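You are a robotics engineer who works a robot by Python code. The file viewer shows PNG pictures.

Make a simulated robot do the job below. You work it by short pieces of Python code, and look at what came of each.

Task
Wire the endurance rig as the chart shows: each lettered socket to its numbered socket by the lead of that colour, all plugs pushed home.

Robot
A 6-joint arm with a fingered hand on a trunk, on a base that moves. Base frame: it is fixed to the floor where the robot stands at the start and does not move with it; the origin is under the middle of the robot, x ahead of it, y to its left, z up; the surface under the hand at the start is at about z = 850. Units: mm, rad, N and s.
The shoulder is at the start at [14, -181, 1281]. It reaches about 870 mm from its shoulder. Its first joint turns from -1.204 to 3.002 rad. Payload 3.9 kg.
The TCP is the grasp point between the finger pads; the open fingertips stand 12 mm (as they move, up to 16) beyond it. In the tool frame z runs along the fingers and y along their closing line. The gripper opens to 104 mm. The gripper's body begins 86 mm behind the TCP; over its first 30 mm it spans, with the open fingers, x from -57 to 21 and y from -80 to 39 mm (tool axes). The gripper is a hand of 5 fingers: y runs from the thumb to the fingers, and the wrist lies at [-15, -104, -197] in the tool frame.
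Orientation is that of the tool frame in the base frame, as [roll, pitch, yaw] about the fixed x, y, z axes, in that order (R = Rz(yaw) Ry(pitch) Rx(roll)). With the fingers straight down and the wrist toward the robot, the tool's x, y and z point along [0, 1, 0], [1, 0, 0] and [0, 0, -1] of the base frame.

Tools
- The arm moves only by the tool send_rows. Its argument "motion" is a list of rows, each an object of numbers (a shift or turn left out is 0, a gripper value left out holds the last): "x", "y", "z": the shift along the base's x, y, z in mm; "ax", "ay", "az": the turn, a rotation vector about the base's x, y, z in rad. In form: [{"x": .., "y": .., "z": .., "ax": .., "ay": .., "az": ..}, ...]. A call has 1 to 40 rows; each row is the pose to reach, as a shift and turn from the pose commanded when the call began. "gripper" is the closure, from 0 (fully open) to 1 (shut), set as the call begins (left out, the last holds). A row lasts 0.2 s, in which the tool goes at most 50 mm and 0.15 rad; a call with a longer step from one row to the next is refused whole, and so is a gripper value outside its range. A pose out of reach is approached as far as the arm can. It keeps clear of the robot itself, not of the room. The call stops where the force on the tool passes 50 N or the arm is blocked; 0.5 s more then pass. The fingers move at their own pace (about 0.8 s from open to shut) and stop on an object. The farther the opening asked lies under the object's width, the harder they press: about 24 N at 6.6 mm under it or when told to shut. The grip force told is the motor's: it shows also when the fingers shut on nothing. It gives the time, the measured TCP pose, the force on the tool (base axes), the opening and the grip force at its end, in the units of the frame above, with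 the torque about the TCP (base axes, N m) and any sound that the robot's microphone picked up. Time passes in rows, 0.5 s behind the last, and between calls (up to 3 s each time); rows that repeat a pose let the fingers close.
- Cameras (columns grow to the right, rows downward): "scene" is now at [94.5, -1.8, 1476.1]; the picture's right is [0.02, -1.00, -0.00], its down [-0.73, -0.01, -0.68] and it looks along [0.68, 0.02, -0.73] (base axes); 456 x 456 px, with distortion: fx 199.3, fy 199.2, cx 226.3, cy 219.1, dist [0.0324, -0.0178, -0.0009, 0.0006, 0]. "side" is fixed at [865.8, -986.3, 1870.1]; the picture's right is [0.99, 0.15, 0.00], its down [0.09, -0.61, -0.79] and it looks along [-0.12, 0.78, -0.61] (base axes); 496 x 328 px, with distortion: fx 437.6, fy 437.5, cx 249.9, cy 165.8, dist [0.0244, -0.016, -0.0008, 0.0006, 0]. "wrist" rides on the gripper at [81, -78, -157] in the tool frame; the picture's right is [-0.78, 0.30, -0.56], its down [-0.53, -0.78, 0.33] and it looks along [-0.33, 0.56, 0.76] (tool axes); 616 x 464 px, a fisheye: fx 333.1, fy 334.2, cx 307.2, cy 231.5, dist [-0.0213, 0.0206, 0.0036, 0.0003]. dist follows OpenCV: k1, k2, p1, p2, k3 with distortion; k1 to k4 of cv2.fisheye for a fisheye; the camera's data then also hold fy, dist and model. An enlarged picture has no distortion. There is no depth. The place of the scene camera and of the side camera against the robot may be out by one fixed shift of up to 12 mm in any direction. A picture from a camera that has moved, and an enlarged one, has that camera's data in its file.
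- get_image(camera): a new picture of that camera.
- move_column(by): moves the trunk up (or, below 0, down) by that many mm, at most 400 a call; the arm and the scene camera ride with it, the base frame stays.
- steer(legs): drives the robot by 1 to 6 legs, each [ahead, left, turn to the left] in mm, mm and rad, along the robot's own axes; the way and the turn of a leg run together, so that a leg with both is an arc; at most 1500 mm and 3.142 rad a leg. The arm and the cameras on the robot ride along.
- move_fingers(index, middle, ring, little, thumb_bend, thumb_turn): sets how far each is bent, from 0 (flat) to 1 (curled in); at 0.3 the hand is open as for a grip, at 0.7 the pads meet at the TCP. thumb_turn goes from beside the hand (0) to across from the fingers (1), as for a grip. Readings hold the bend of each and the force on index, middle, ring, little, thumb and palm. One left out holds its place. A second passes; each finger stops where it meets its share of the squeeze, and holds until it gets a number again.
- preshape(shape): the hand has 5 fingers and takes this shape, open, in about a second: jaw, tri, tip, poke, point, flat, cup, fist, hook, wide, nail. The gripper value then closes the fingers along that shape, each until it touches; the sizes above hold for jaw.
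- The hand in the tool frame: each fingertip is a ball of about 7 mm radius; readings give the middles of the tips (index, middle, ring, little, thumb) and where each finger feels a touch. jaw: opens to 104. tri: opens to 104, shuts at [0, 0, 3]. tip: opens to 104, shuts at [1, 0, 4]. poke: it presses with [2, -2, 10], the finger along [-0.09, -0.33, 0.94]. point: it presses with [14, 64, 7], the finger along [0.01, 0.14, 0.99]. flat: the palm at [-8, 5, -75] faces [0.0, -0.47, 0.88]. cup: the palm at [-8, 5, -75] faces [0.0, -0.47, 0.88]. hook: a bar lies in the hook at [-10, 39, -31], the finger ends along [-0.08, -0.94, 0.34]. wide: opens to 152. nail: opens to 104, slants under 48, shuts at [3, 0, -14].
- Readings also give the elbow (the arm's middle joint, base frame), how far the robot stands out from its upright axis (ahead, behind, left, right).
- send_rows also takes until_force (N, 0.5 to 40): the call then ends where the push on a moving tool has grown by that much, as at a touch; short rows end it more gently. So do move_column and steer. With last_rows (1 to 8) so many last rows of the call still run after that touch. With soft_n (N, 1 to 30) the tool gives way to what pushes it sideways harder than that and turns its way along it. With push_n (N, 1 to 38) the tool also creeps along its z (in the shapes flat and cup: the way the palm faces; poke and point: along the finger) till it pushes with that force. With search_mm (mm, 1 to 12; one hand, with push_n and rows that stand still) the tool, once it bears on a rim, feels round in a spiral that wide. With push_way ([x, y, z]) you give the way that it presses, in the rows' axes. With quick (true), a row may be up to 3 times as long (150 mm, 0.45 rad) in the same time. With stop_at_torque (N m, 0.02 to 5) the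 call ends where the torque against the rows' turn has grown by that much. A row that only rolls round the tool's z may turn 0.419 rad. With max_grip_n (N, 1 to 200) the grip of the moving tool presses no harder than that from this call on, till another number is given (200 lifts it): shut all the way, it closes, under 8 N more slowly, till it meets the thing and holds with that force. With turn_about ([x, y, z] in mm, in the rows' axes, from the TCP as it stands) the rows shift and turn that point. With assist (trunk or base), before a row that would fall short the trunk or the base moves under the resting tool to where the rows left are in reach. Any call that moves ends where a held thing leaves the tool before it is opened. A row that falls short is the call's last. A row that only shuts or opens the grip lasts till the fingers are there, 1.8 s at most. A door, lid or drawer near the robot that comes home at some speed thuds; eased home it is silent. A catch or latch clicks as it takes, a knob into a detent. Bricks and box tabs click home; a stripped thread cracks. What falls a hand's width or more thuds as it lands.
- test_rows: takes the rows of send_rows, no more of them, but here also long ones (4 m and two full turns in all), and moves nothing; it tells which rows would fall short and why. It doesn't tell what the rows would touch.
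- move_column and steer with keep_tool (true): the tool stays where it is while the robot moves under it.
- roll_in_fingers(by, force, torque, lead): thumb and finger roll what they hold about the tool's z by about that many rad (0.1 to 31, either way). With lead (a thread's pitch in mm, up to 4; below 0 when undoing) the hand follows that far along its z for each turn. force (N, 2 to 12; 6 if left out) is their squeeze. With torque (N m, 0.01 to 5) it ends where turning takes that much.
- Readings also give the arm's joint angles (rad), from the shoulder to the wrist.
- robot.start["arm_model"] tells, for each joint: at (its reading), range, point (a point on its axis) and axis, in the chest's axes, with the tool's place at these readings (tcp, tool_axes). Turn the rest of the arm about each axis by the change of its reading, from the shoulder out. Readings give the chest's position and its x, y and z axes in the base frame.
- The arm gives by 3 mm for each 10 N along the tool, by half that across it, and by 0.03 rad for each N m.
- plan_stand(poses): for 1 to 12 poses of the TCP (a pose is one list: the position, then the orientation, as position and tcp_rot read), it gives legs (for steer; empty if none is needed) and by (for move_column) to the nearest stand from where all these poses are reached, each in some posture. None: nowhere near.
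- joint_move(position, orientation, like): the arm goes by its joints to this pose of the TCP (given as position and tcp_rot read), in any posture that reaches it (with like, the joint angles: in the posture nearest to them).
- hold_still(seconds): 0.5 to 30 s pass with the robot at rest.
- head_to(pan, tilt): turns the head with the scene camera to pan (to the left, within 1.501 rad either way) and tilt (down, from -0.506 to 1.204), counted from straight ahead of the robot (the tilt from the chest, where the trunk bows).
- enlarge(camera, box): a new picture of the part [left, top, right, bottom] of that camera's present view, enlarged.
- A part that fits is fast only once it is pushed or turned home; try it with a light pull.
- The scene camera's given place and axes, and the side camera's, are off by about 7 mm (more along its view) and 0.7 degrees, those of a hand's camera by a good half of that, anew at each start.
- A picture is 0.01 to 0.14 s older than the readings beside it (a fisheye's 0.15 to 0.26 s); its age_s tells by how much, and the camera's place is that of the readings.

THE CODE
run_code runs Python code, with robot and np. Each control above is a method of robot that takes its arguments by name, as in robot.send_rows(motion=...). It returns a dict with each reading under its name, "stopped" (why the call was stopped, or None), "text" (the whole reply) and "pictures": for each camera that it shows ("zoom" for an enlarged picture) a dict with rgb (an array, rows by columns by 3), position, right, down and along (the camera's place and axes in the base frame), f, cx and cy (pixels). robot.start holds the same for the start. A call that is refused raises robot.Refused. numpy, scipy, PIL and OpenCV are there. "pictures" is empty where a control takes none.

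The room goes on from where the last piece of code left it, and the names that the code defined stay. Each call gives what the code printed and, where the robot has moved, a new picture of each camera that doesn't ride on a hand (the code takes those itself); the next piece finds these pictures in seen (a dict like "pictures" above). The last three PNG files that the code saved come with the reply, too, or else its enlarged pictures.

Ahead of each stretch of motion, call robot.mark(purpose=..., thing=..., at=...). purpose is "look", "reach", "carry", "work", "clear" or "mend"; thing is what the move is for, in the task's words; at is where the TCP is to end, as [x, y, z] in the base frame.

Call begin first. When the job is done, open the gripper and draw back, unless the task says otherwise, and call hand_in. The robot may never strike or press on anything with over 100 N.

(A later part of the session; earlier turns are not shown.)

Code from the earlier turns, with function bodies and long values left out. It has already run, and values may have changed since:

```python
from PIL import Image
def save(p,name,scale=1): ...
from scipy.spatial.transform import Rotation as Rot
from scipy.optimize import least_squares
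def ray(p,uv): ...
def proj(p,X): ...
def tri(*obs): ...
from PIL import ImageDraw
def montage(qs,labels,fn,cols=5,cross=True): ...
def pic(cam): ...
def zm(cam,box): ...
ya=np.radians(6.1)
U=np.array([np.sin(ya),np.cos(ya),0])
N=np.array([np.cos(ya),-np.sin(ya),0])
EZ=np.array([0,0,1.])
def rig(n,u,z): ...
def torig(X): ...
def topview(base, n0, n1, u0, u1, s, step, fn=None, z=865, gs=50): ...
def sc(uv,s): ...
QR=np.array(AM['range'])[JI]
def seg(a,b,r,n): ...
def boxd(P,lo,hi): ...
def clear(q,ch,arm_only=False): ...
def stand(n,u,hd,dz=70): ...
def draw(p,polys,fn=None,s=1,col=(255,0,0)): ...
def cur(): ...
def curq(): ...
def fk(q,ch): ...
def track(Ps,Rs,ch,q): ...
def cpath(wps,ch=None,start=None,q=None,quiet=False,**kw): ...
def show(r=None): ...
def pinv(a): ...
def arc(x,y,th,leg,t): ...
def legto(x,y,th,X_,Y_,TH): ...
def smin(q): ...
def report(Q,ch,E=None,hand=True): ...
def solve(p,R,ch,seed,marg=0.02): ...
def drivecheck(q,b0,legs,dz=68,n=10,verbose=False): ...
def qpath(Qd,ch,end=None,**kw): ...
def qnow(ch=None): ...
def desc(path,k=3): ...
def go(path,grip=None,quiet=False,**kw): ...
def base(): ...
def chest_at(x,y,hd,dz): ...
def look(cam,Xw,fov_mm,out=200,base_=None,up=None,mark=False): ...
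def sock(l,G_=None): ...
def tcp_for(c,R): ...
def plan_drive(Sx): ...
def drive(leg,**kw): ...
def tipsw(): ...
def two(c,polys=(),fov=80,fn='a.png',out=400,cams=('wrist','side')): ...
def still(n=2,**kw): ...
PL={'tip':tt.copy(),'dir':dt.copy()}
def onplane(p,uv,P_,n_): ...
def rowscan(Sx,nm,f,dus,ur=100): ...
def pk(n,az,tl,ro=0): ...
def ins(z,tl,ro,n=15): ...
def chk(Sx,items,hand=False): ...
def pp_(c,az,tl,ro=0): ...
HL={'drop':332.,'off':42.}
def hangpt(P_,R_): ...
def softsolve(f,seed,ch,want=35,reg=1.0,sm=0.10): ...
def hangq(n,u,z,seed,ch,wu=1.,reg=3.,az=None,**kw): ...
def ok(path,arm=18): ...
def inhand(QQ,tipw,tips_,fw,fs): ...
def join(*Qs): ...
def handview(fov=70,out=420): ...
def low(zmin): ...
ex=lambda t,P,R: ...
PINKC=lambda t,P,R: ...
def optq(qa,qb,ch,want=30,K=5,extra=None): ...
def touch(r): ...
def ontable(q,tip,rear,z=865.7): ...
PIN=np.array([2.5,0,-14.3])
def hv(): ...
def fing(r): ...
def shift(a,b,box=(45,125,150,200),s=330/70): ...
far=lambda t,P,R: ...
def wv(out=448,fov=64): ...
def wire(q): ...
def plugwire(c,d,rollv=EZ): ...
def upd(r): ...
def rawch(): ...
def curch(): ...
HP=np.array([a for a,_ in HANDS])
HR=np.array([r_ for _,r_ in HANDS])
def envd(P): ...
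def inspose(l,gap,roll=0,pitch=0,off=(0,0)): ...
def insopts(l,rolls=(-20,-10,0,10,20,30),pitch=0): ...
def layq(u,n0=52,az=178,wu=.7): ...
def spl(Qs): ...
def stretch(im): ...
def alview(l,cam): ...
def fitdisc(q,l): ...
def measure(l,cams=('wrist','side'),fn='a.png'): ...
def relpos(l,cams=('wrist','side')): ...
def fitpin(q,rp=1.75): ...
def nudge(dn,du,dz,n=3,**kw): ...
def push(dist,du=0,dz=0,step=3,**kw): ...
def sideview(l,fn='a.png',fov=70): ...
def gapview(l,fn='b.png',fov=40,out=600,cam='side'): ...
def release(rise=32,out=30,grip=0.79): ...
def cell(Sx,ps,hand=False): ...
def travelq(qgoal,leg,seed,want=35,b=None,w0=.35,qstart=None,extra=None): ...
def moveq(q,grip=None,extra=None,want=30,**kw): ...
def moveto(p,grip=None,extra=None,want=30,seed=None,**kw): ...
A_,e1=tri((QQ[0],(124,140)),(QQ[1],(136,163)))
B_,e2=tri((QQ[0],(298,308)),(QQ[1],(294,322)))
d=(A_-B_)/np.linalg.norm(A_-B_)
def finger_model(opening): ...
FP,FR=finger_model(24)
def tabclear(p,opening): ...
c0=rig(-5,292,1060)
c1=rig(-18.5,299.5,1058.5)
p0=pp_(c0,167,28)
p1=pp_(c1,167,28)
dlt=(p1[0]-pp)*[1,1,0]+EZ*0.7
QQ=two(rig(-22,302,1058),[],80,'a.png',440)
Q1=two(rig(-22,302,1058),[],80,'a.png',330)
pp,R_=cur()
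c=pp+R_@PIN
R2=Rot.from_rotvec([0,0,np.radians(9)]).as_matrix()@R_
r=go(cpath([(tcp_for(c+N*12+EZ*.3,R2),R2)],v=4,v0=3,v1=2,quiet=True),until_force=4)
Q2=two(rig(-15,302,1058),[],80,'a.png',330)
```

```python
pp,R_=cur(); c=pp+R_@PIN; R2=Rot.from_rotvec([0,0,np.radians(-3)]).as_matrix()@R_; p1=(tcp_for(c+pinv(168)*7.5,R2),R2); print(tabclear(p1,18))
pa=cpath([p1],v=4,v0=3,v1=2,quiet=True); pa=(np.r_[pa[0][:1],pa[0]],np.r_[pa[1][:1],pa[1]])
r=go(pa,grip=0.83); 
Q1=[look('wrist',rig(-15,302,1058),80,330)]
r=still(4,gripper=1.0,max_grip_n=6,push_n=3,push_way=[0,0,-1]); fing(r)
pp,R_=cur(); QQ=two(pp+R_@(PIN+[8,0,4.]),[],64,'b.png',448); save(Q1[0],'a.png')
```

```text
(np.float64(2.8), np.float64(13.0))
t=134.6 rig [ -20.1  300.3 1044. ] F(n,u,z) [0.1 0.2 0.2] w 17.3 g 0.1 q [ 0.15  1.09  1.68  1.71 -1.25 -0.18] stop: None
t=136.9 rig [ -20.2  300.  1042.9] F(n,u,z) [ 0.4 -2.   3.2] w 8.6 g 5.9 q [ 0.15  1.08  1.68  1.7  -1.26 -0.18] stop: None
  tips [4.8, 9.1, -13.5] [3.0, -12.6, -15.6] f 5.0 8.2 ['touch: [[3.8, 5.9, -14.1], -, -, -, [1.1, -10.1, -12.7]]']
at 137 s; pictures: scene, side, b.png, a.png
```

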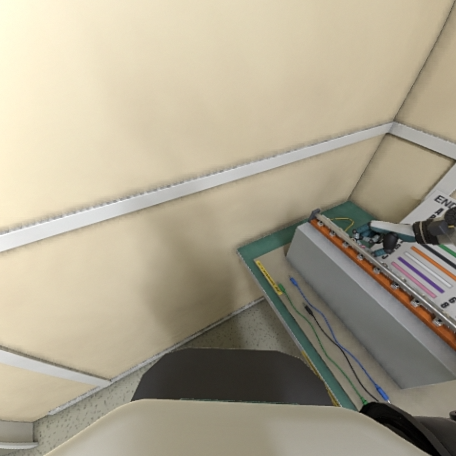

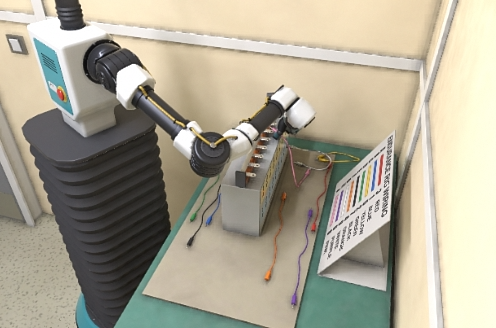

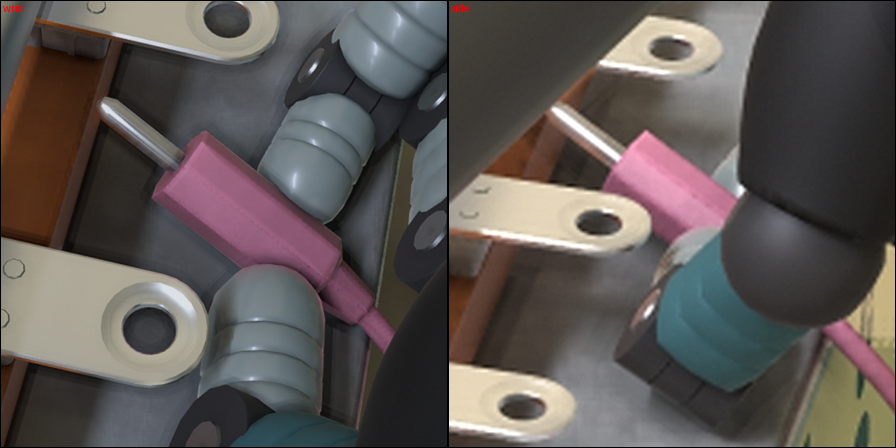

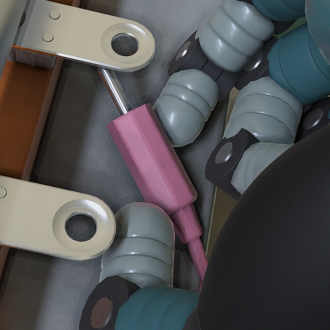

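```python
PL['tip'],PL['dir']=inhand(QQ,(103,102),(100,104),(180,166),(176,163))
PDIR=PL['dir'].copy(); Sx=(-502,120,80); chx=stand(*Sx,68); ch=curch()
qh=hangq(50,322,885,np.array([.3,1.4,1.45,2.1,-1.8,.6]),chx,wu=.7); P_,R_=fk(qh,chx); ph=(P_[0],R_[0])
def keepcheck(p,Sx,q):
    tg=rig(Sx[0],Sx[1],0); b=base(); leg=legto(*b,tg[0],tg[1],np.radians(Sx[2])-ya); o=[]
    for t in np.linspace(1,0,6):
        c=chest_at(*arc(*b,leg,t),68); q2=solve(*p,c,q)
        if q2 is not None: q=q2
        o.append('None' if q2 is None else '%d/%.2f/m%.2f'%(clear(q,c,True)[0],smin(q)[0],np.minimum(q-QR[:,0],QR[:,1]-q).min()))
    print(o[::-1]); return q
q0=keepcheck(ph,Sx,qh)
```

```text
tip [ 34.56   5.74 -10.7 ] [0.2, 0.2] face [ 20.97   3.01 -12.06] [0.2, 0.2] len 13.9 dir [0.98 0.2  0.1 ] tilt 5.7 axis at pinch [  2.6   -0.68 -13.89] from face 18.8
hang [ 50. 322. 885.] tcp [   5.  350. 1210.] az 135 el 20 [ 0.3   1.46  1.49  2.13 -1.86  0.61] (138, 'bar', 5) [0.11]
['None', 'None', 'None', 'None', 'None', '151/0.11/m0.15']
at 137 s; pictures: none, as the robot has not moved
```

```python
pp,R_=cur(); c=pp+R_@PIN
pa0=cpath([(pp+N*10+EZ*2,R_),(pp+N*26+EZ*8,R_),(pp+N*42+EZ*30-U*5,R_)],quiet=True)
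tg=rig(Sx[0],Sx[1],0); b=base(); leg=legto(*b,tg[0],tg[1],np.radians(Sx[2])-ya)
qh=hangq(62,322,900,qh,chx,wu=.7)
for t in np.linspace(0,1,5): P_,R2=fk(qh,chest_at(*arc(*b,leg,t),68)); print(hangpt(P_,R2)[0].round(0),torig(P_).round(0))
print(drivecheck(qh,b,[leg]))
Qa=optq(pa0[2][-1],qh,ch,extra=lambda t,P,R:(np.maximum(25-P[...,0],0)**2).sum(1)/200)
pa=qpath(join(pa0[2],Qa),ch,v0=4,acc=6); desc(pa)
```

```text
hang [ 62. 322. 900.] tcp [  18.  351. 1225.] az 134 el 21 [ 0.35  1.46  1.46  2.11 -1.88  0.6 ] (154, 'wall', 4) [0.1]
[[ 34. 121. 900.]] [[   2.  163. 1225.]]
[[ 48. 170. 900.]] [[  12.  209. 1225.]]
[[ 57. 220. 900.]] [[  18.  256. 1225.]]
[[ 62. 271. 900.]] [[  20.  304. 1225.]]
[[ 62. 322. 900.]] [[  18.  351. 1225.]]
((149, 'bar', 2, np.float64(0.4)), 14, 195)
rows 16 arm 37 bar@3 | hand 17 bar@0 | marg 0.13 j4@15 | smin 0.10@15 | dq 0.11 | err 0.000 | q [ 0.35  1.46  1.46  2.11 -1.88  0.6 ]
   0 [ -20.  300. 1043.] pin az 173 el 2
   3 [  11.  299. 1057.] pin az 173 el 2
   6 [  29.  262. 1107.] pin az 166 el 8
   9 [  39.  207. 1165.] pin az 151 el 14
   12 [  41.  166. 1210.] pin az 137 el 16
   15 [  -1.  163. 1224.] pin az 139 el 16
at 137 s; pictures: none, as the robot has not moved
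```

```python
robot.mark(purpose='carry',thing='pink lead',at=(sock('8')+N*8).round(0).tolist())
r=go(ok(pa),grip=1.0,max_grip_n=200); fing(r)
q=wv(330); A1=wire(q)
if not r['stopped']:
    r=drive(plan_drive(Sx)); fing(r)
q=wv(330); Image.fromarray(np.hstack([A1,wire(q)])).save('a.png'); p=zm('side',[265,70,355,210])
pp,R_=cur(); H,_=hangpt(pp[None],R_[None]); print(H); draw(p,[rig(*H[0])],'b.png',1.4);
```

```text
t=140.4 rig [  -1.2  163.  1222.2] F(n,u,z) [-0.6  0.2 -0.7] w 5.9 g 23.9 q [ 0.33  1.48  1.47  2.12 -1.86  0.6 ] stop: None
  tips [3.8, 9.5, -13.9] [2.9, -10.8, -15.8] f 20.7 20.6 ['touch: [[4.4, 4.3, -13.7], -, -, -, [2.7, -7.6, -15.6]]']
leg [16.169, -61.61, 0.353] gaps [62, 56, 51, 45, 35, 24, 14] ((149, 'bar', 5, np.float64(0.0)), 14, 195)
t=143.8 rig [  15.1  350.4 1222.7] F(n,u,z) [-0.  -0.8 -0.8] w 5.7 g 23.8 q [ 0.34  1.47  1.47  2.11 -1.87  0.6 ] stop: None
stand [-506.  114.] 79.6 gap [ 17. 206.]
  tips [3.8, 9.5, -13.9] [4.1, -11.1, -16.3] f 21.0 20.7 ['touch: [[4.3, 5.0, -14.5], -, -, -, [3.0, -7.3, -16.4]]']
[[ 59.57 321.66 897.7 ]]
at 146 s; pictures: scene, side, a.png, b.png
```

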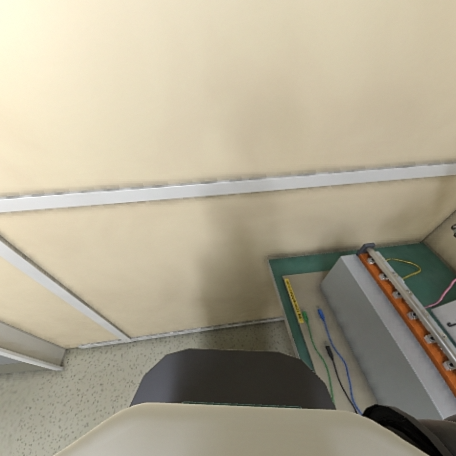

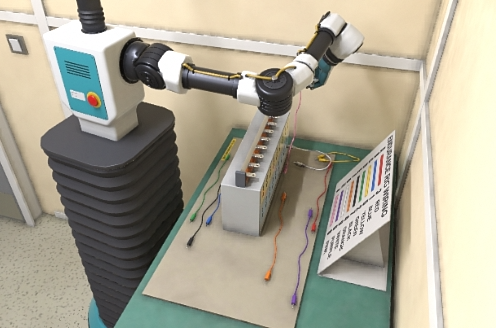

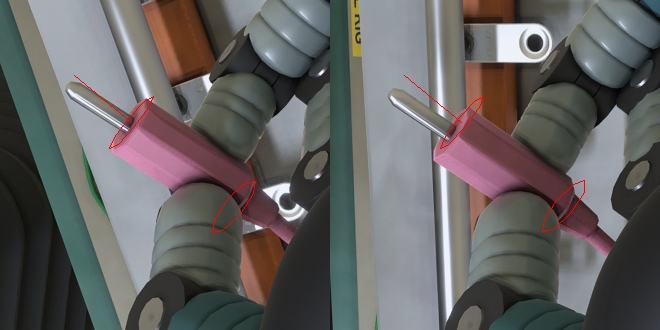

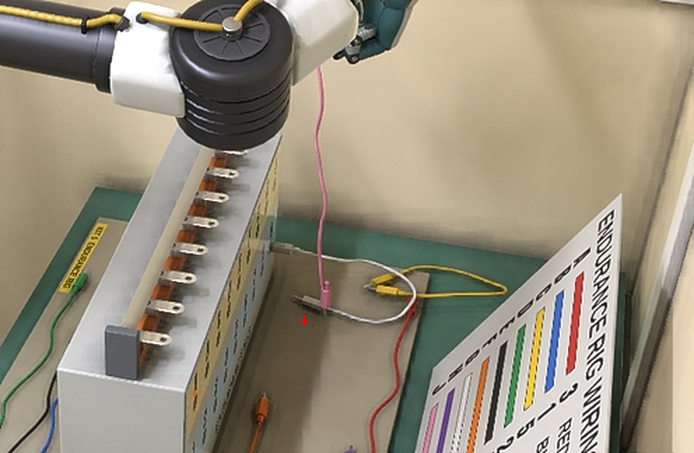

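```python
def onehand(q,tip,face,y0=-1.0,s0=None):
    """plug in tool frame from the wrist view alone: axis passes the pinch point, pin 14 long"""
    pp,R_=cur(); o=R_.T@(q['position']-pp); a=R_.T@ray(q,tip); b=R_.T@ray(q,face); c0=PL.get('c',PIN+[0,y0,1.0])
    def rs(v):
        t=o+a*v[0]; f=o+b*v[1]; d=(t-f)/np.linalg.norm(t-f); e=(f-c0)-d*((f-c0)@d); return np.r_[(np.linalg.norm(t-f)-14)*2,e,(d-PL['dir'])*8]
    v=least_squares(rs,[np.linalg.norm(PL['tip']-o)]*2).x; t=o+a*v[0]; f=o+b*v[1]; d=(t-f)/np.linalg.norm(t-f); print('tip',t,'dir',d); return t,d
q=wv(); save(q,'a.png'); p=zm('side',[265,70,355,210]); draw(p,[rig(*H[0])],'b.png',1.2)
insopts('J',rolls=(0,10,20,30),pitch=-3)
```

```text
roll 0 arm [-99. -99.] hand [-99. -99.] smin [0.01 0.01] marg [0.39 0.47]
roll 10 arm [59. 58.] hand [25. -4.] smin [0.15 0.13] marg [0.8  0.69]
roll 20 arm [ 1. -1.] hand [ 1. -3.] smin [0.22 0.22] marg [0.48 0.5 ]
roll 30 arm [-23. -31.] hand [-23. -31.] smin [0.26 0.26] marg [0.19 0.18]
at 150 s; pictures: a.png, b.png
```

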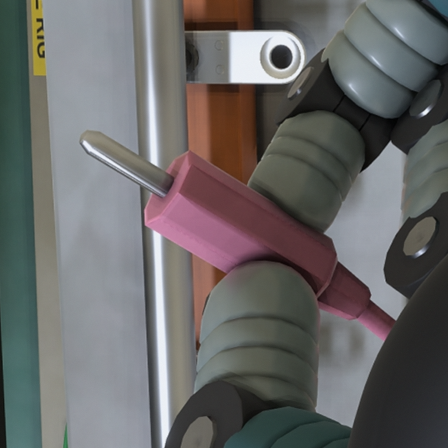

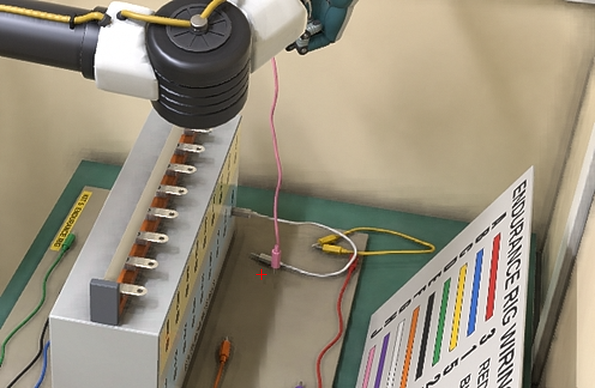

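```python
PL['c']=np.array([2.6,-0.7,-13.9]); PL['tip'],PL['dir']=onehand(q,(81,138),(169,193)); PDIR=PL['dir'].copy()
insopts('J',rolls=(8,12,16),pitch=-3)
def handparts(p,opening=12):
    FP,FR=finger_model(opening); Pw=p[0]+np.vstack([HP,FP])@p[1].T; rr=np.r_[HR,FR]; e=envd(Pw); d=np.minimum(e['rig'],e['bar'])-rr
    return [(np.vstack([HP,FP])[i].round(0).tolist(),round(d[i],1)) for i in np.argsort(d)[:4]]
print(handparts(inspose('J',-14,12,-3)))
print(torig(onplane(p,sc((276,270),1.2),rig(0,322,0),U)))
```

```text
tip [34.38  0.55 -8.38] dir [0.99 0.08 0.15]
roll 8 arm [79. 57.] hand [30.  1.] smin [0.11 0.07] marg [0.77 0.66]
roll 12 arm [51. 58.] hand [30.  1.] smin [0.16 0.14] marg [0.8  0.69]
roll 16 arm [24. 26.] hand [24.  1.] smin [0.19 0.18] marg [0.68 0.7 ]
[([5.0, 22.0, -62.0], np.float64(1.0)), ([3.0, 30.0, -19.0], np.float64(8.1)), ([3.0, 33.0, -26.0], np.float64(8.2)), ([3.0, 30.0, -19.0], np.float64(9.1))]
[ 78.15 322.   908.23]
at 150 s; pictures: none, as the robot has not moved
```

```python
HL.update(drop=310.,off=50.)
def layq(u,n0=52,az=178,wu=.7,last=(95,715)):
    ch=curch(); q=qnow(); QH=[]
    for n,z in ((n0-10,882),(n0+4,850),(n0+55,795))+(((n0+last[0],last[1]),) if last else ()): q=hangq(n,u,z,q,ch,wu=wu,az=az); QH.append(q)
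    return QH
QH=layq(322,az=None,last=(85,745))
ch=curch(); pre=inspose('J',15,12,-3); qa=solve(*inspose('J',45,12,-3,(-8,6)),ch,QH[-1]); qb=solve(*pre,ch,qa)
pa=qpath(spl([qnow()]+QH+[qa,qb]),ch,end=pre,v=24,acc=4,v0=6,v1=5); desc(pa)
```

```text
hang [ 42. 322. 882.] tcp [ -20.  348. 1204.] az 147 el 24 [ 0.31  1.42  1.57  2.12 -1.88  0.6 ] (114, 'bar', 5) [0.12]
hang [ 56. 322. 850.] tcp [  -4.  352. 1171.] az 144 el 23 [ 0.26  1.39  1.52  2.05 -1.85  0.57] (100, 'bar', 5) [0.13]
hang [107. 322. 795.] tcp [  52.  363. 1113.] az 134 el 20 [ 0.2   1.34  1.36  1.88 -1.7   0.51] (107, 'bar', 2) [0.13]
hang [137. 322. 745.] tcp [  87.  369. 1061.] az 128 el 20 [ 0.17  1.28  1.26  1.77 -1.57  0.46] (85, 'bar', 2) [0.14]
rows 24 arm 51 bar@23 | hand 30 rig@23 | marg 0.12 j4@3 | smin 0.10@0 | dq 0.09 | err 0.000 | q [-0.05  1.2   1.72  1.35 -1.15 -0.1 ]
   0 [  15.  350. 1223.] pin az 159 el 15
   3 [ -17.  348. 1208.] pin az 165 el 16
   6 [  11.  356. 1153.] pin az 159 el 15
   9 [  60.  364. 1102.] pin az 150 el 11
   12 [  96.  373. 1045.] pin az 148 el 7
   15 [ 102.  386. 1019.] pin az 163 el -2
   18 [  96.  401. 1005.] pin az 179 el -13
   21 [ 66. 415. 995.] pin az -170 el -21
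   23 [ 49. 420. 992.] pin az -171 el -20
at 150 s; pictures: none, as the robot has not moved
```

```python
robot.mark(purpose='carry',thing='pink lead',at=pre[0].round(0).tolist())
r=go(ok(pa)); fing(r)
rel,dd=measure('J'); save(zm('side',[265,100,355,200]),'b.png',1.4)
```

```text
t=155.9 rig [ 46.7 418.5 991.1] F(n,u,z) [ 0.7 -0.1 -0.1] w 5.5 g 24.2 q [-0.07  1.21  1.72  1.35 -1.13 -0.1 ] stop: None
  tips [3.8, 9.5, -13.9] [2.5, -10.6, -15.9] f 21.2 21.2 ['touch: [[4.2, 5.5, -13.4], -, -, -, [3.4, -7.0, -15.1]]']
wrist disc [128.5 160.8] 12 tip [269.4 116.5] base [407.6 110.4] 5.1
side disc [136.7 126.8] 11 tip [263.6 109. ] base [402.2 110.6] 4.3
tip rel socket (n,u,z) [13.29  4.9  -0.95] res [-0.43  0.07  0.42 -0.06] model says [12.37 -1.24 -1.53] pin yaw -3.7 pitch 3.0
at 156 s; pictures: scene, side, a.png, b.png
```

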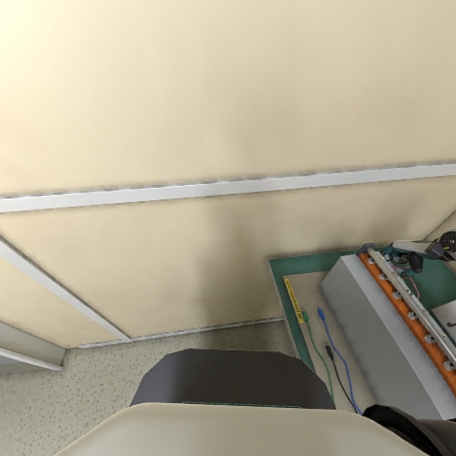

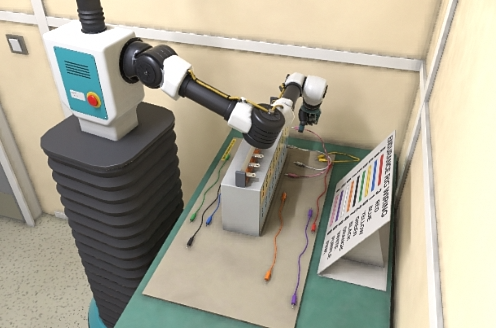

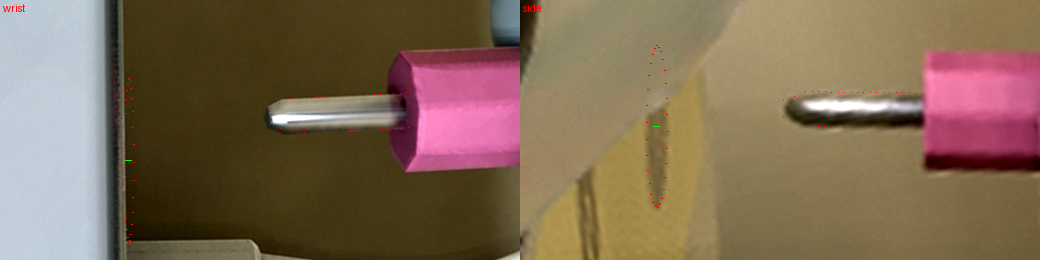

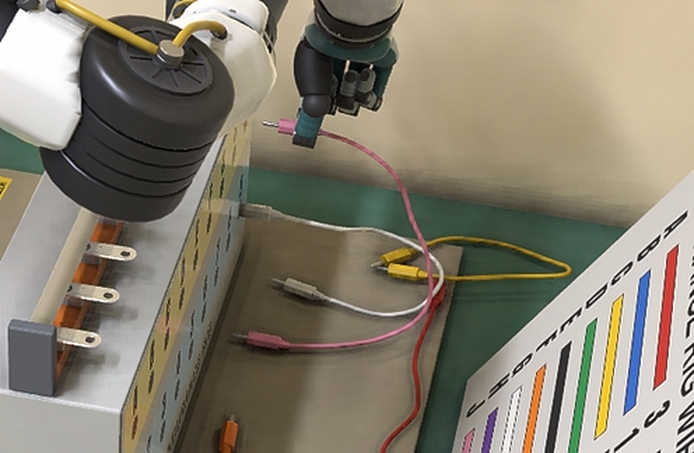

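```python
import time
show()
a=look('wrist',sock('J')+N*10,90,500); b=look('side',sock('J')+N*10,120,500)
montage([a,b],['w','s'],'a.png',2)
save(pic('wrist'),'b.png')
```

```text
t=155.9 rig [ 46.7 418.5 991.1] F(n,u,z) [ 0.7 -0.1 -0.1] w 5.5 g 24.2 q [-0.07  1.21  1.72  1.35 -1.13 -0.1 ] stop: None
at 156 s; pictures: a.png, b.png
```

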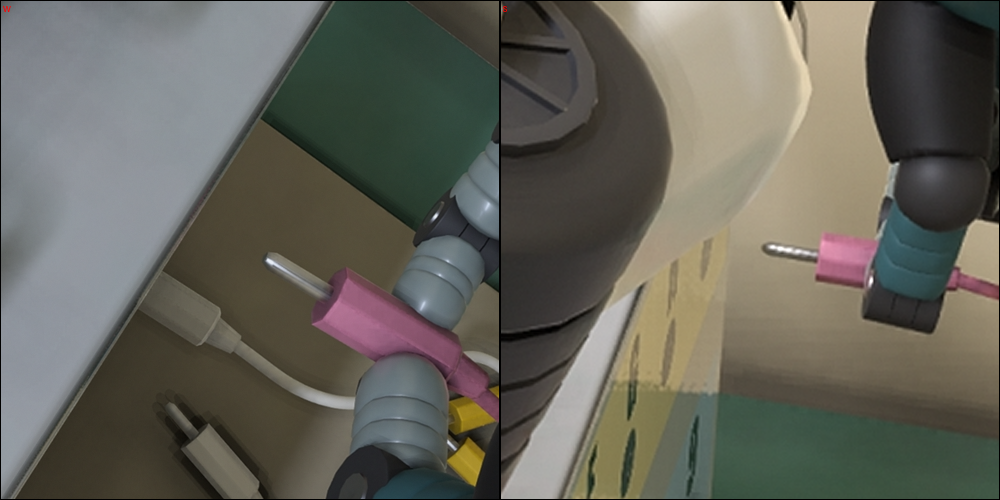

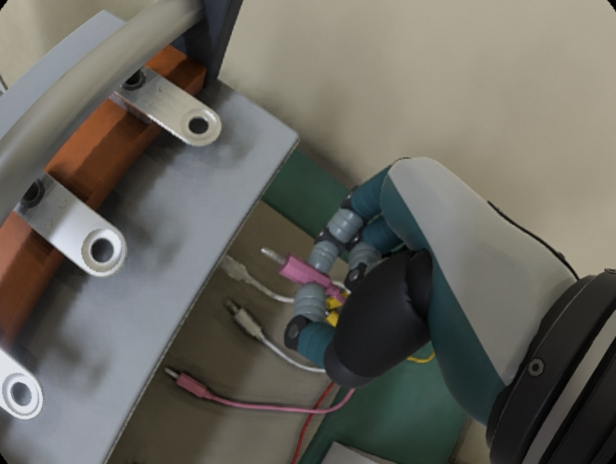

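```python
q=look('wrist',sock('J')+N*8-EZ*20,80,800)
polys=plugwire(sock('9')+N*13,-N)
im=np.array(draw(q,list(polys)+[np.array([sock('J')-N*5,sock('J')+N*40]),np.array([sock('9')-N*5,sock('9')+N*40]),np.array([rig(0,300,1049.5),rig(0,456,1049.5)])]))
Image.fromarray(stretch(im)).save('a.png')
print(torig(sock('J')),torig(sock('9')),torig(q['position']))
print(proj(q,sock('J')),proj(q,sock('9')))
```

```text
[   0.95  420.34 1004.41] [  0.95 420.34 919.39] [  -8.35  371.79 1163.57]
[374.81 312.96] [243.04 449.09]
at 156 s; pictures: a.png
```

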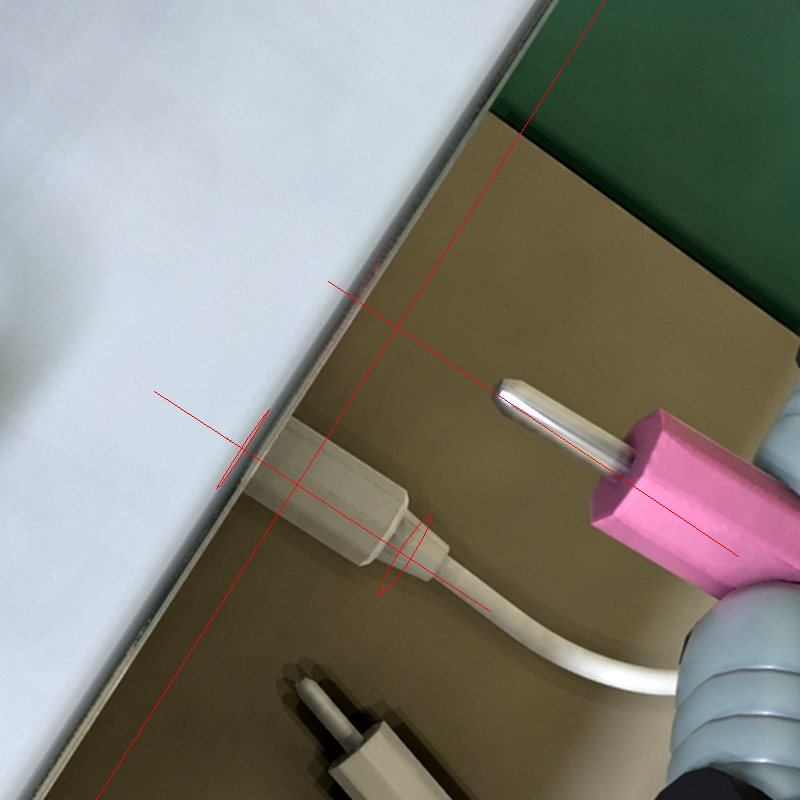

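```python
robot.mark(purpose='carry',thing='pink lead to socket J',at=(cur()[0]-N*22).tolist())
r=nudge(-7,1.0,-2.8,2)
q=alview('J','side'); c,circ,s1=fitdisc(q,'J'); t,f,outl,s2=fitpin(q); print(c,t,f)
im=Image.fromarray(q['rgb']); d=ImageDraw.Draw(im)
for p_ in circ[::2]: d.point(tuple(p_),fill=(255,0,0))
d.line([tuple(c),(c[0]+300,c[1])],fill=(0,255,0)); im=im.resize((1040,520)); im.save('b.png')
q=look('wrist',sock('J')+N*8-EZ*20,80,800)
im=np.array(draw(q,[np.array([sock('J')-N*5,sock('J')+N*40]),np.array([sock('9')-N*5,sock('9')+N*40])]))
Image.fromarray(stretch(im)).save('a.png')
```

```text
t=156.6 rig [ 41.2 419.4 987.8] F(n,u,z) [0.2 0.8 0.1] w 5.5 g 24.1 q [-0.07  1.19  1.74  1.33 -1.14 -0.08] stop: None
[161.98 120.5 ] [233.65 115.48] [372.01 111.32]
at 157 s; pictures: scene, side, b.png, a.png
```

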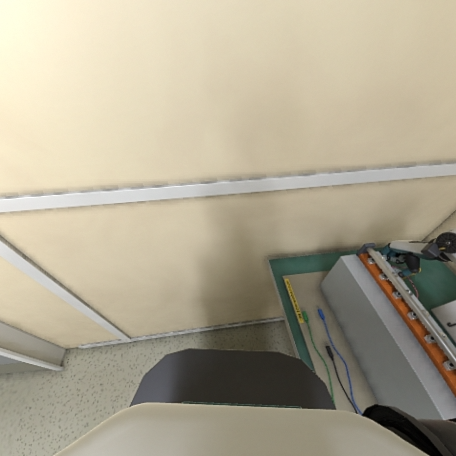

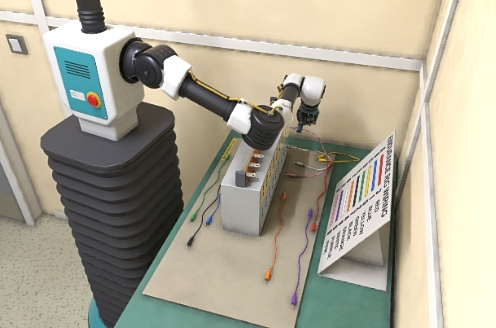

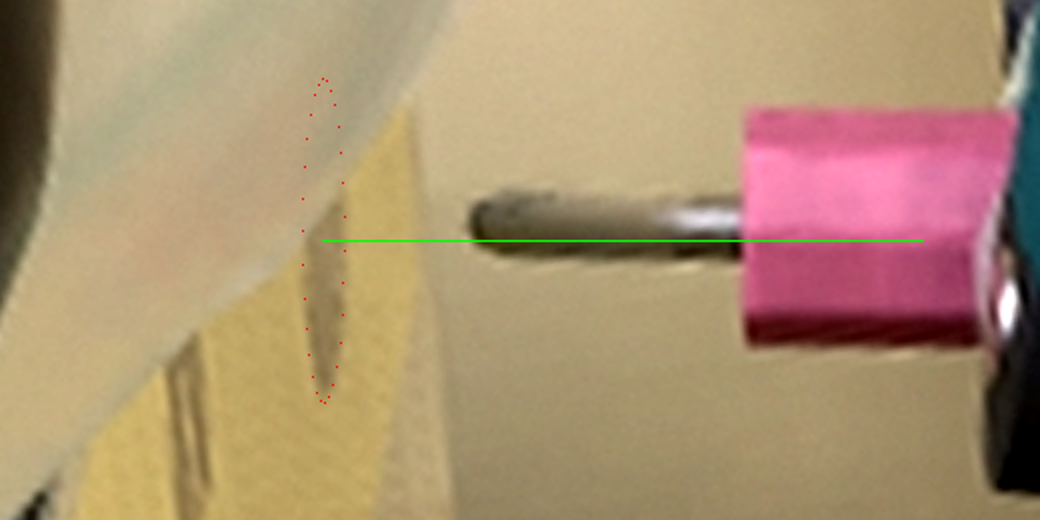

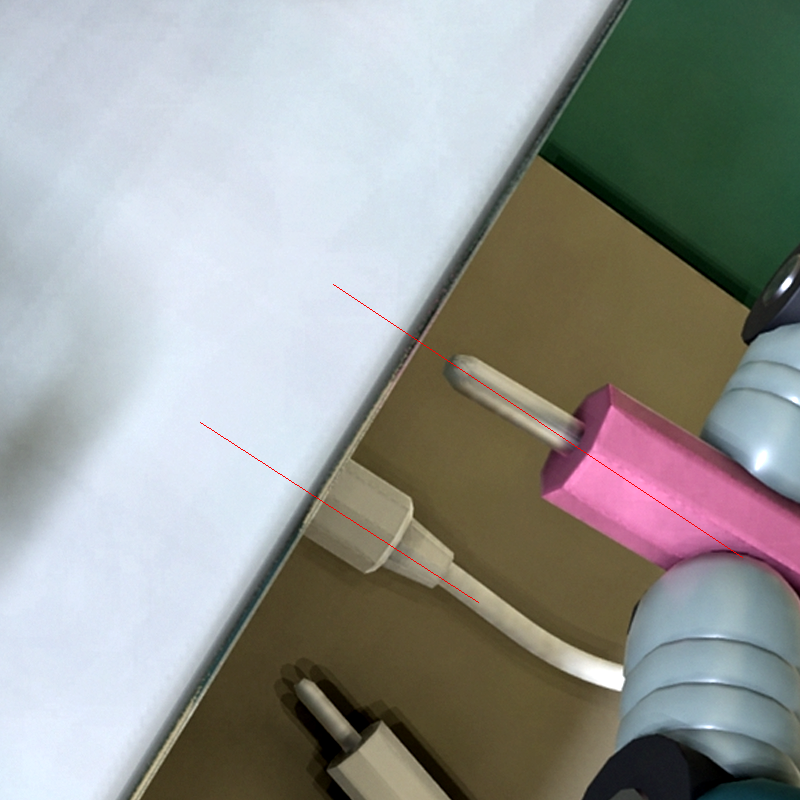

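```python
qs=alview('J','side'); print('model J in side view',proj(qs,sock('J')),'model tip',proj(qs,cur()[0]+cur()[1]@PL['tip']))
b=pic('wrist')
def nview(c,fov=40,out=400):
    d=c-b['position']; d/=np.linalg.norm(d); up=np.cross(N,d); up*=np.sign(np.cross(d,up)@N); q=look('wrist',c,fov,out,b,up=up); q['rgb']=stretch(q['rgb']); return q
q1=nview(rig(0,456,1049.5)); q2=nview(sock('9')+N*14); q3=nview(sock('J')+N*12)
montage([q1,q2,q3],['corner','white','pin'],'a.png',3)
print(torig(b['position']))
s=look('side',sock('H')+N*5-EZ*35,130,780); s['rgb']=stretch(s['rgb'])
an=np.linspace(0,2*np.pi,30); im=Image.fromarray(s['rgb']); dr=ImageDraw.Draw(im)
for l in 'EFGHJ56789':
    for p_ in proj(s,sock(l)+8.1*(np.cos(an)[:,None]*U+np.sin(an)[:,None]*EZ)): dr.point(tuple(p_),fill=(255,0,0))
im.save('b.png')
```

```text
model J in side view [164.98 109.1 ] model tip [235.95 150.88]
[ -13.35  372.45 1160.27]
at 157 s; pictures: a.png, b.png
```

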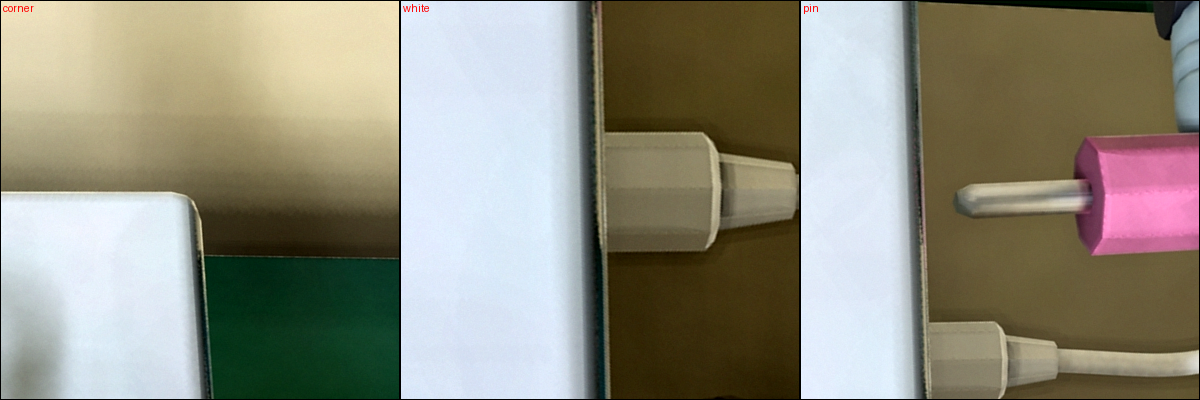

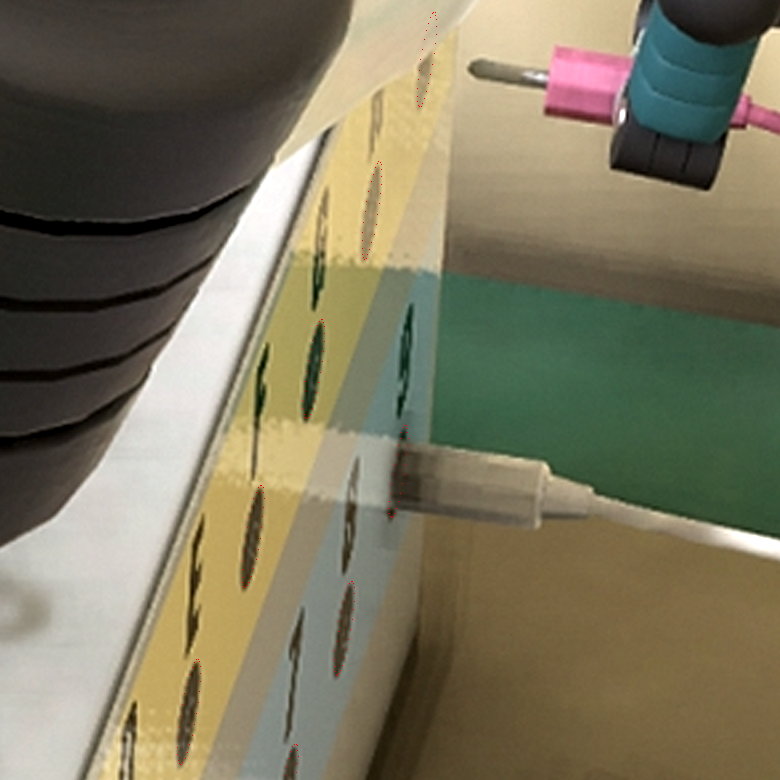

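```python
robot.mark(purpose='work',thing='pink plug into socket J',at=(cur()[0]-N*21).tolist())
p0=torig(cur()[0]); r=push(18,1.0,-0.8,until_force=5)
print(torig(cur()[0])-p0); print(handparts(cur()))
sideview('J');
```

```text
t=158.6 rig [ 27.5 420.8 988. ] F(n,u,z) [ 0.6  0.2 -0.8] w 5.5 g 24.5 q [-0.09  1.2   1.79  1.31 -1.12 -0.03] stop: stopped in row 6: the force on the tool changed by as much as was asked; the commanded pose now lies on the row's line, as far along as the tool got
  tips [3.8, 9.5, -13.9] [2.5, -10.6, -15.9] f 21.4 20.8 ['touch: [[3.6, 4.4, -14.7], -, -, -, [3.0, -6.6, -15.0]]']
[-13.62   1.36   0.2 ]
[([5.0, 22.0, -62.0], np.float64(8.0)), ([5.0, 5.0, -80.0], np.float64(14.8)), ([3.0, 30.0, -19.0], np.float64(15.3)), ([3.0, 33.0, -26.0], np.float64(15.4))]
at 159 s; pictures: scene, side, a.png
```

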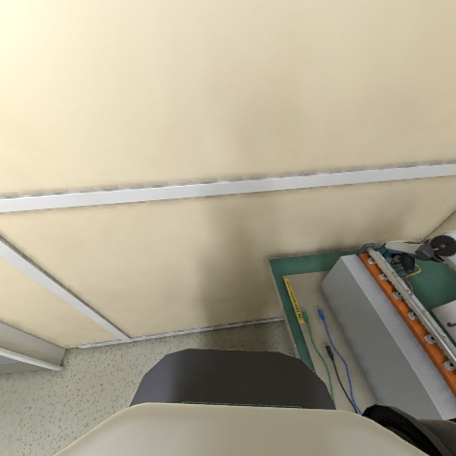

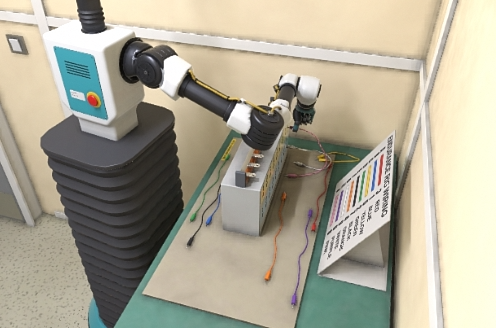

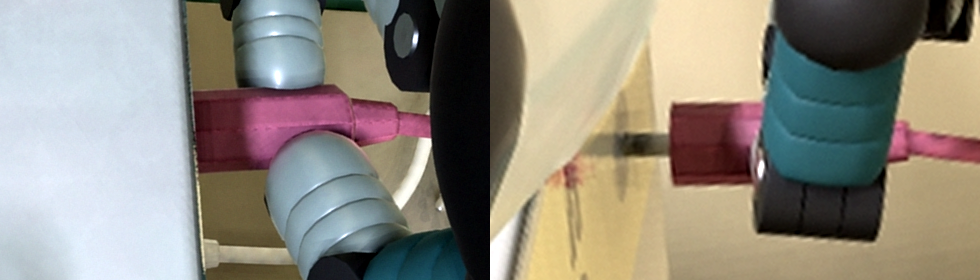

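```python
pp,R_=cur(); pc=np.array([3.3,-1,-14.8]); C=pp+R_@pc
def piv(a):
    for sg in (1,-1):
        Rn=R_@Rot.from_rotvec([0,sg*np.radians(a),0]).as_matrix()
        if (-Rn[:,2])@N>(-R_[:,2])@N: return (C-Rn@pc,Rn)
ps=[(pp,R_),(pp,R_)]+[piv(a) for a in (2,5.5,9,11)]
P_=np.array([p[0] for p in ps]); Rs=np.array([p[1] for p in ps]); Q,E=track(P_,Rs,curch(),curq()); report(Q,curch(),E)
print(handparts((P_[-1]-N*7,Rs[-1])),np.degrees(np.arcsin(-Rs[:,:,2]@N)))
pth=ok((P_,Rs,Q))
r=go(pth,max_grip_n=5); fing(r)
sideview('J');
```

```text
rows 6 arm 38 bar@5 | hand 8 rig@0 | marg 0.73 j2@1 | smin 0.15@0 | dq 0.06 | err 0.000 | q [ 0.    1.16  1.64  1.5  -1.21 -0.11]
[([3.0, 30.0, -19.0], np.float64(9.1)), ([3.0, 12.0, -14.0], np.float64(9.7)), ([3.0, 18.0, -15.0], np.float64(9.8)), ([3.0, 24.0, -17.0], np.float64(9.9))] [ 5.61  5.61  7.61 11.1  14.59 16.58]
t=160.0 rig [ 25.3 420.4 987.8] F(n,u,z) [ 0.5 -1.  -0.8] w 5.8 g 5.4 q [ 0.01  1.15  1.64  1.5  -1.22 -0.11] stop: None
  tips [3.8, 9.5, -13.9] [3.9, -14.1, -14.2] f 5.3 5.0 ['touch: [[3.9, 3.8, -13.2], -, -, -, [2.9, -8.3, -14.1]]']
at 160 s; pictures: scene, side, a.png
```

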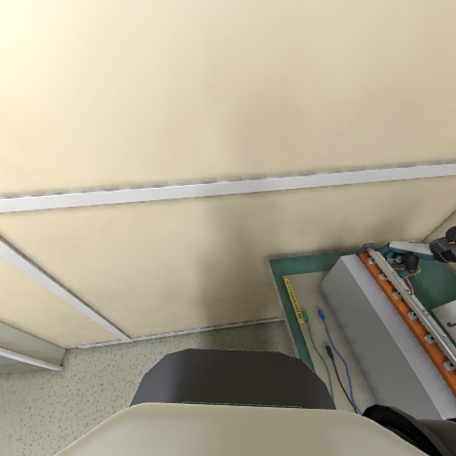

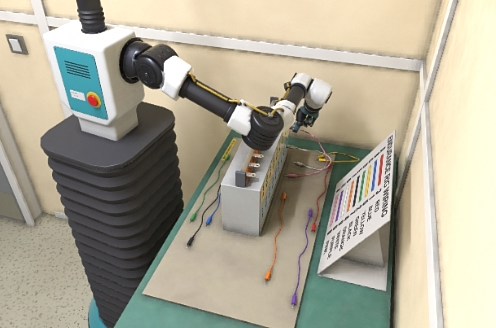

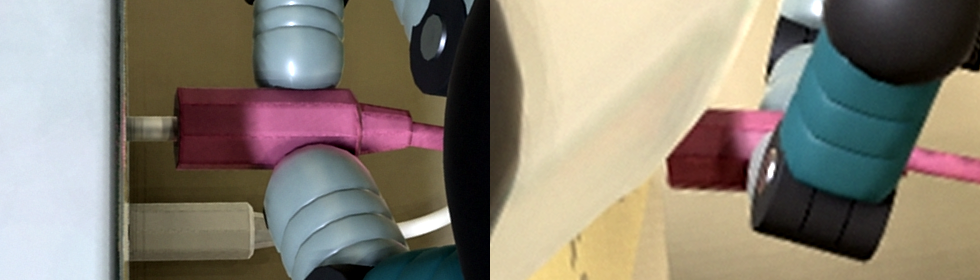

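```python
rows=[{},{}]
for i in range(1,8):
    d=-N*19*i/7+EZ*0.3*i/7; rows.append(dict(x=float(d[0]),y=float(d[1]),z=float(d[2])))
r=upd(robot.send_rows(motion=rows,max_grip_n=200,until_force=20)); show(r); fing(r)
sideview('J');
```

```text
t=162.4 rig [ 14.  420.4 988.2] F(n,u,z) [19.   0.6 -0.4] w 5.8 g 24.2 q [-0.04  1.18  1.71  1.49 -1.17 -0.05] stop: None
  tips [4.1, 7.9, -13.0] [2.4, -12.0, -15.7] f 22.5 23.4 ['touch: [[3.6, 5.1, -15.0], -, -, -, [0.7, -6.8, -16.0]]', 'heard: snap']
at 163 s; pictures: scene, side, a.png
```

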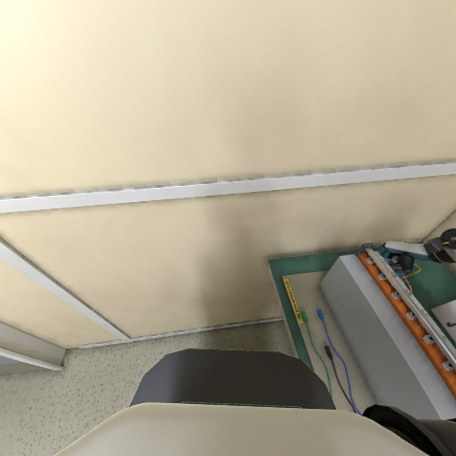

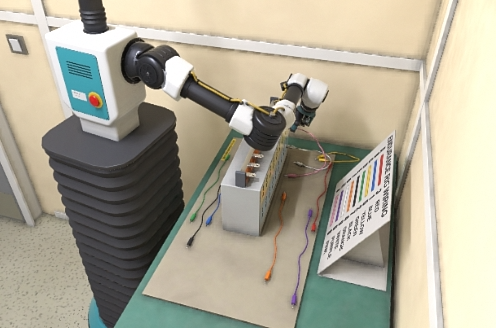

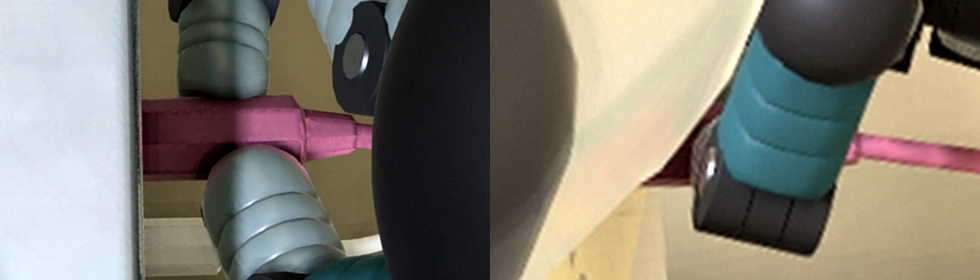

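```python
robot.mark(purpose='work',thing='light pull on pink plug in J',at=(cur()[0]+N*5).tolist())
r=nudge(12.5,0,0,3); fing(r); sideview('J');
```

```text
t=163.7 rig [ 15.3 420.9 989. ] F(n,u,z) [-2.1 -0.5  1. ] w 5.8 g 24.2 q [-0.02  1.16  1.67  1.5  -1.2  -0.09] stop: None
  tips [4.1, 7.9, -13.0] [3.2, -11.7, -16.0] f 22.1 23.3 ['touch: [[3.8, 4.9, -14.1], -, -, -, [3.0, -7.2, -15.1]]']
at 164 s; pictures: scene, side, a.png
```

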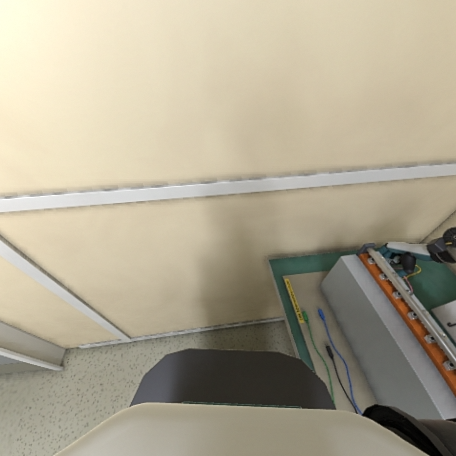

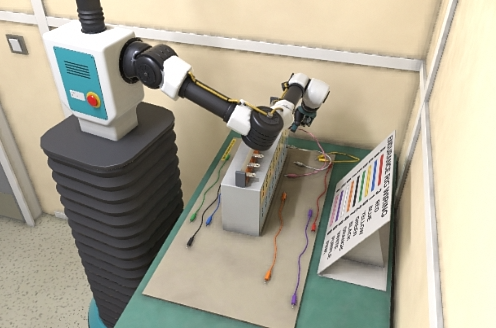

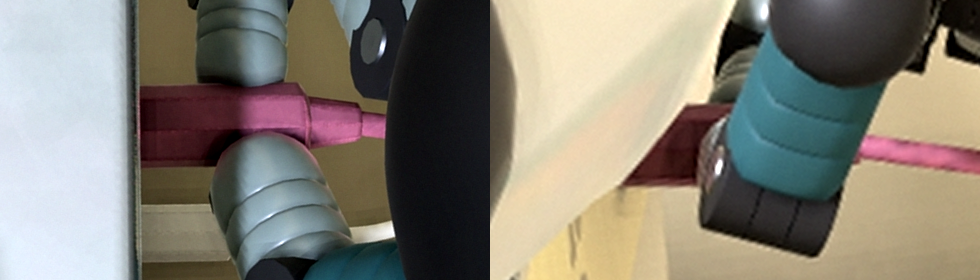

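```python
QQ=two(rig(65,325,865.7),fov=110,out=500)
w=pic('wrist'); topview(w,-10,220,240,480,3,None,'b.png');
```

```text
at 164 s; pictures: a.png, b.png
```

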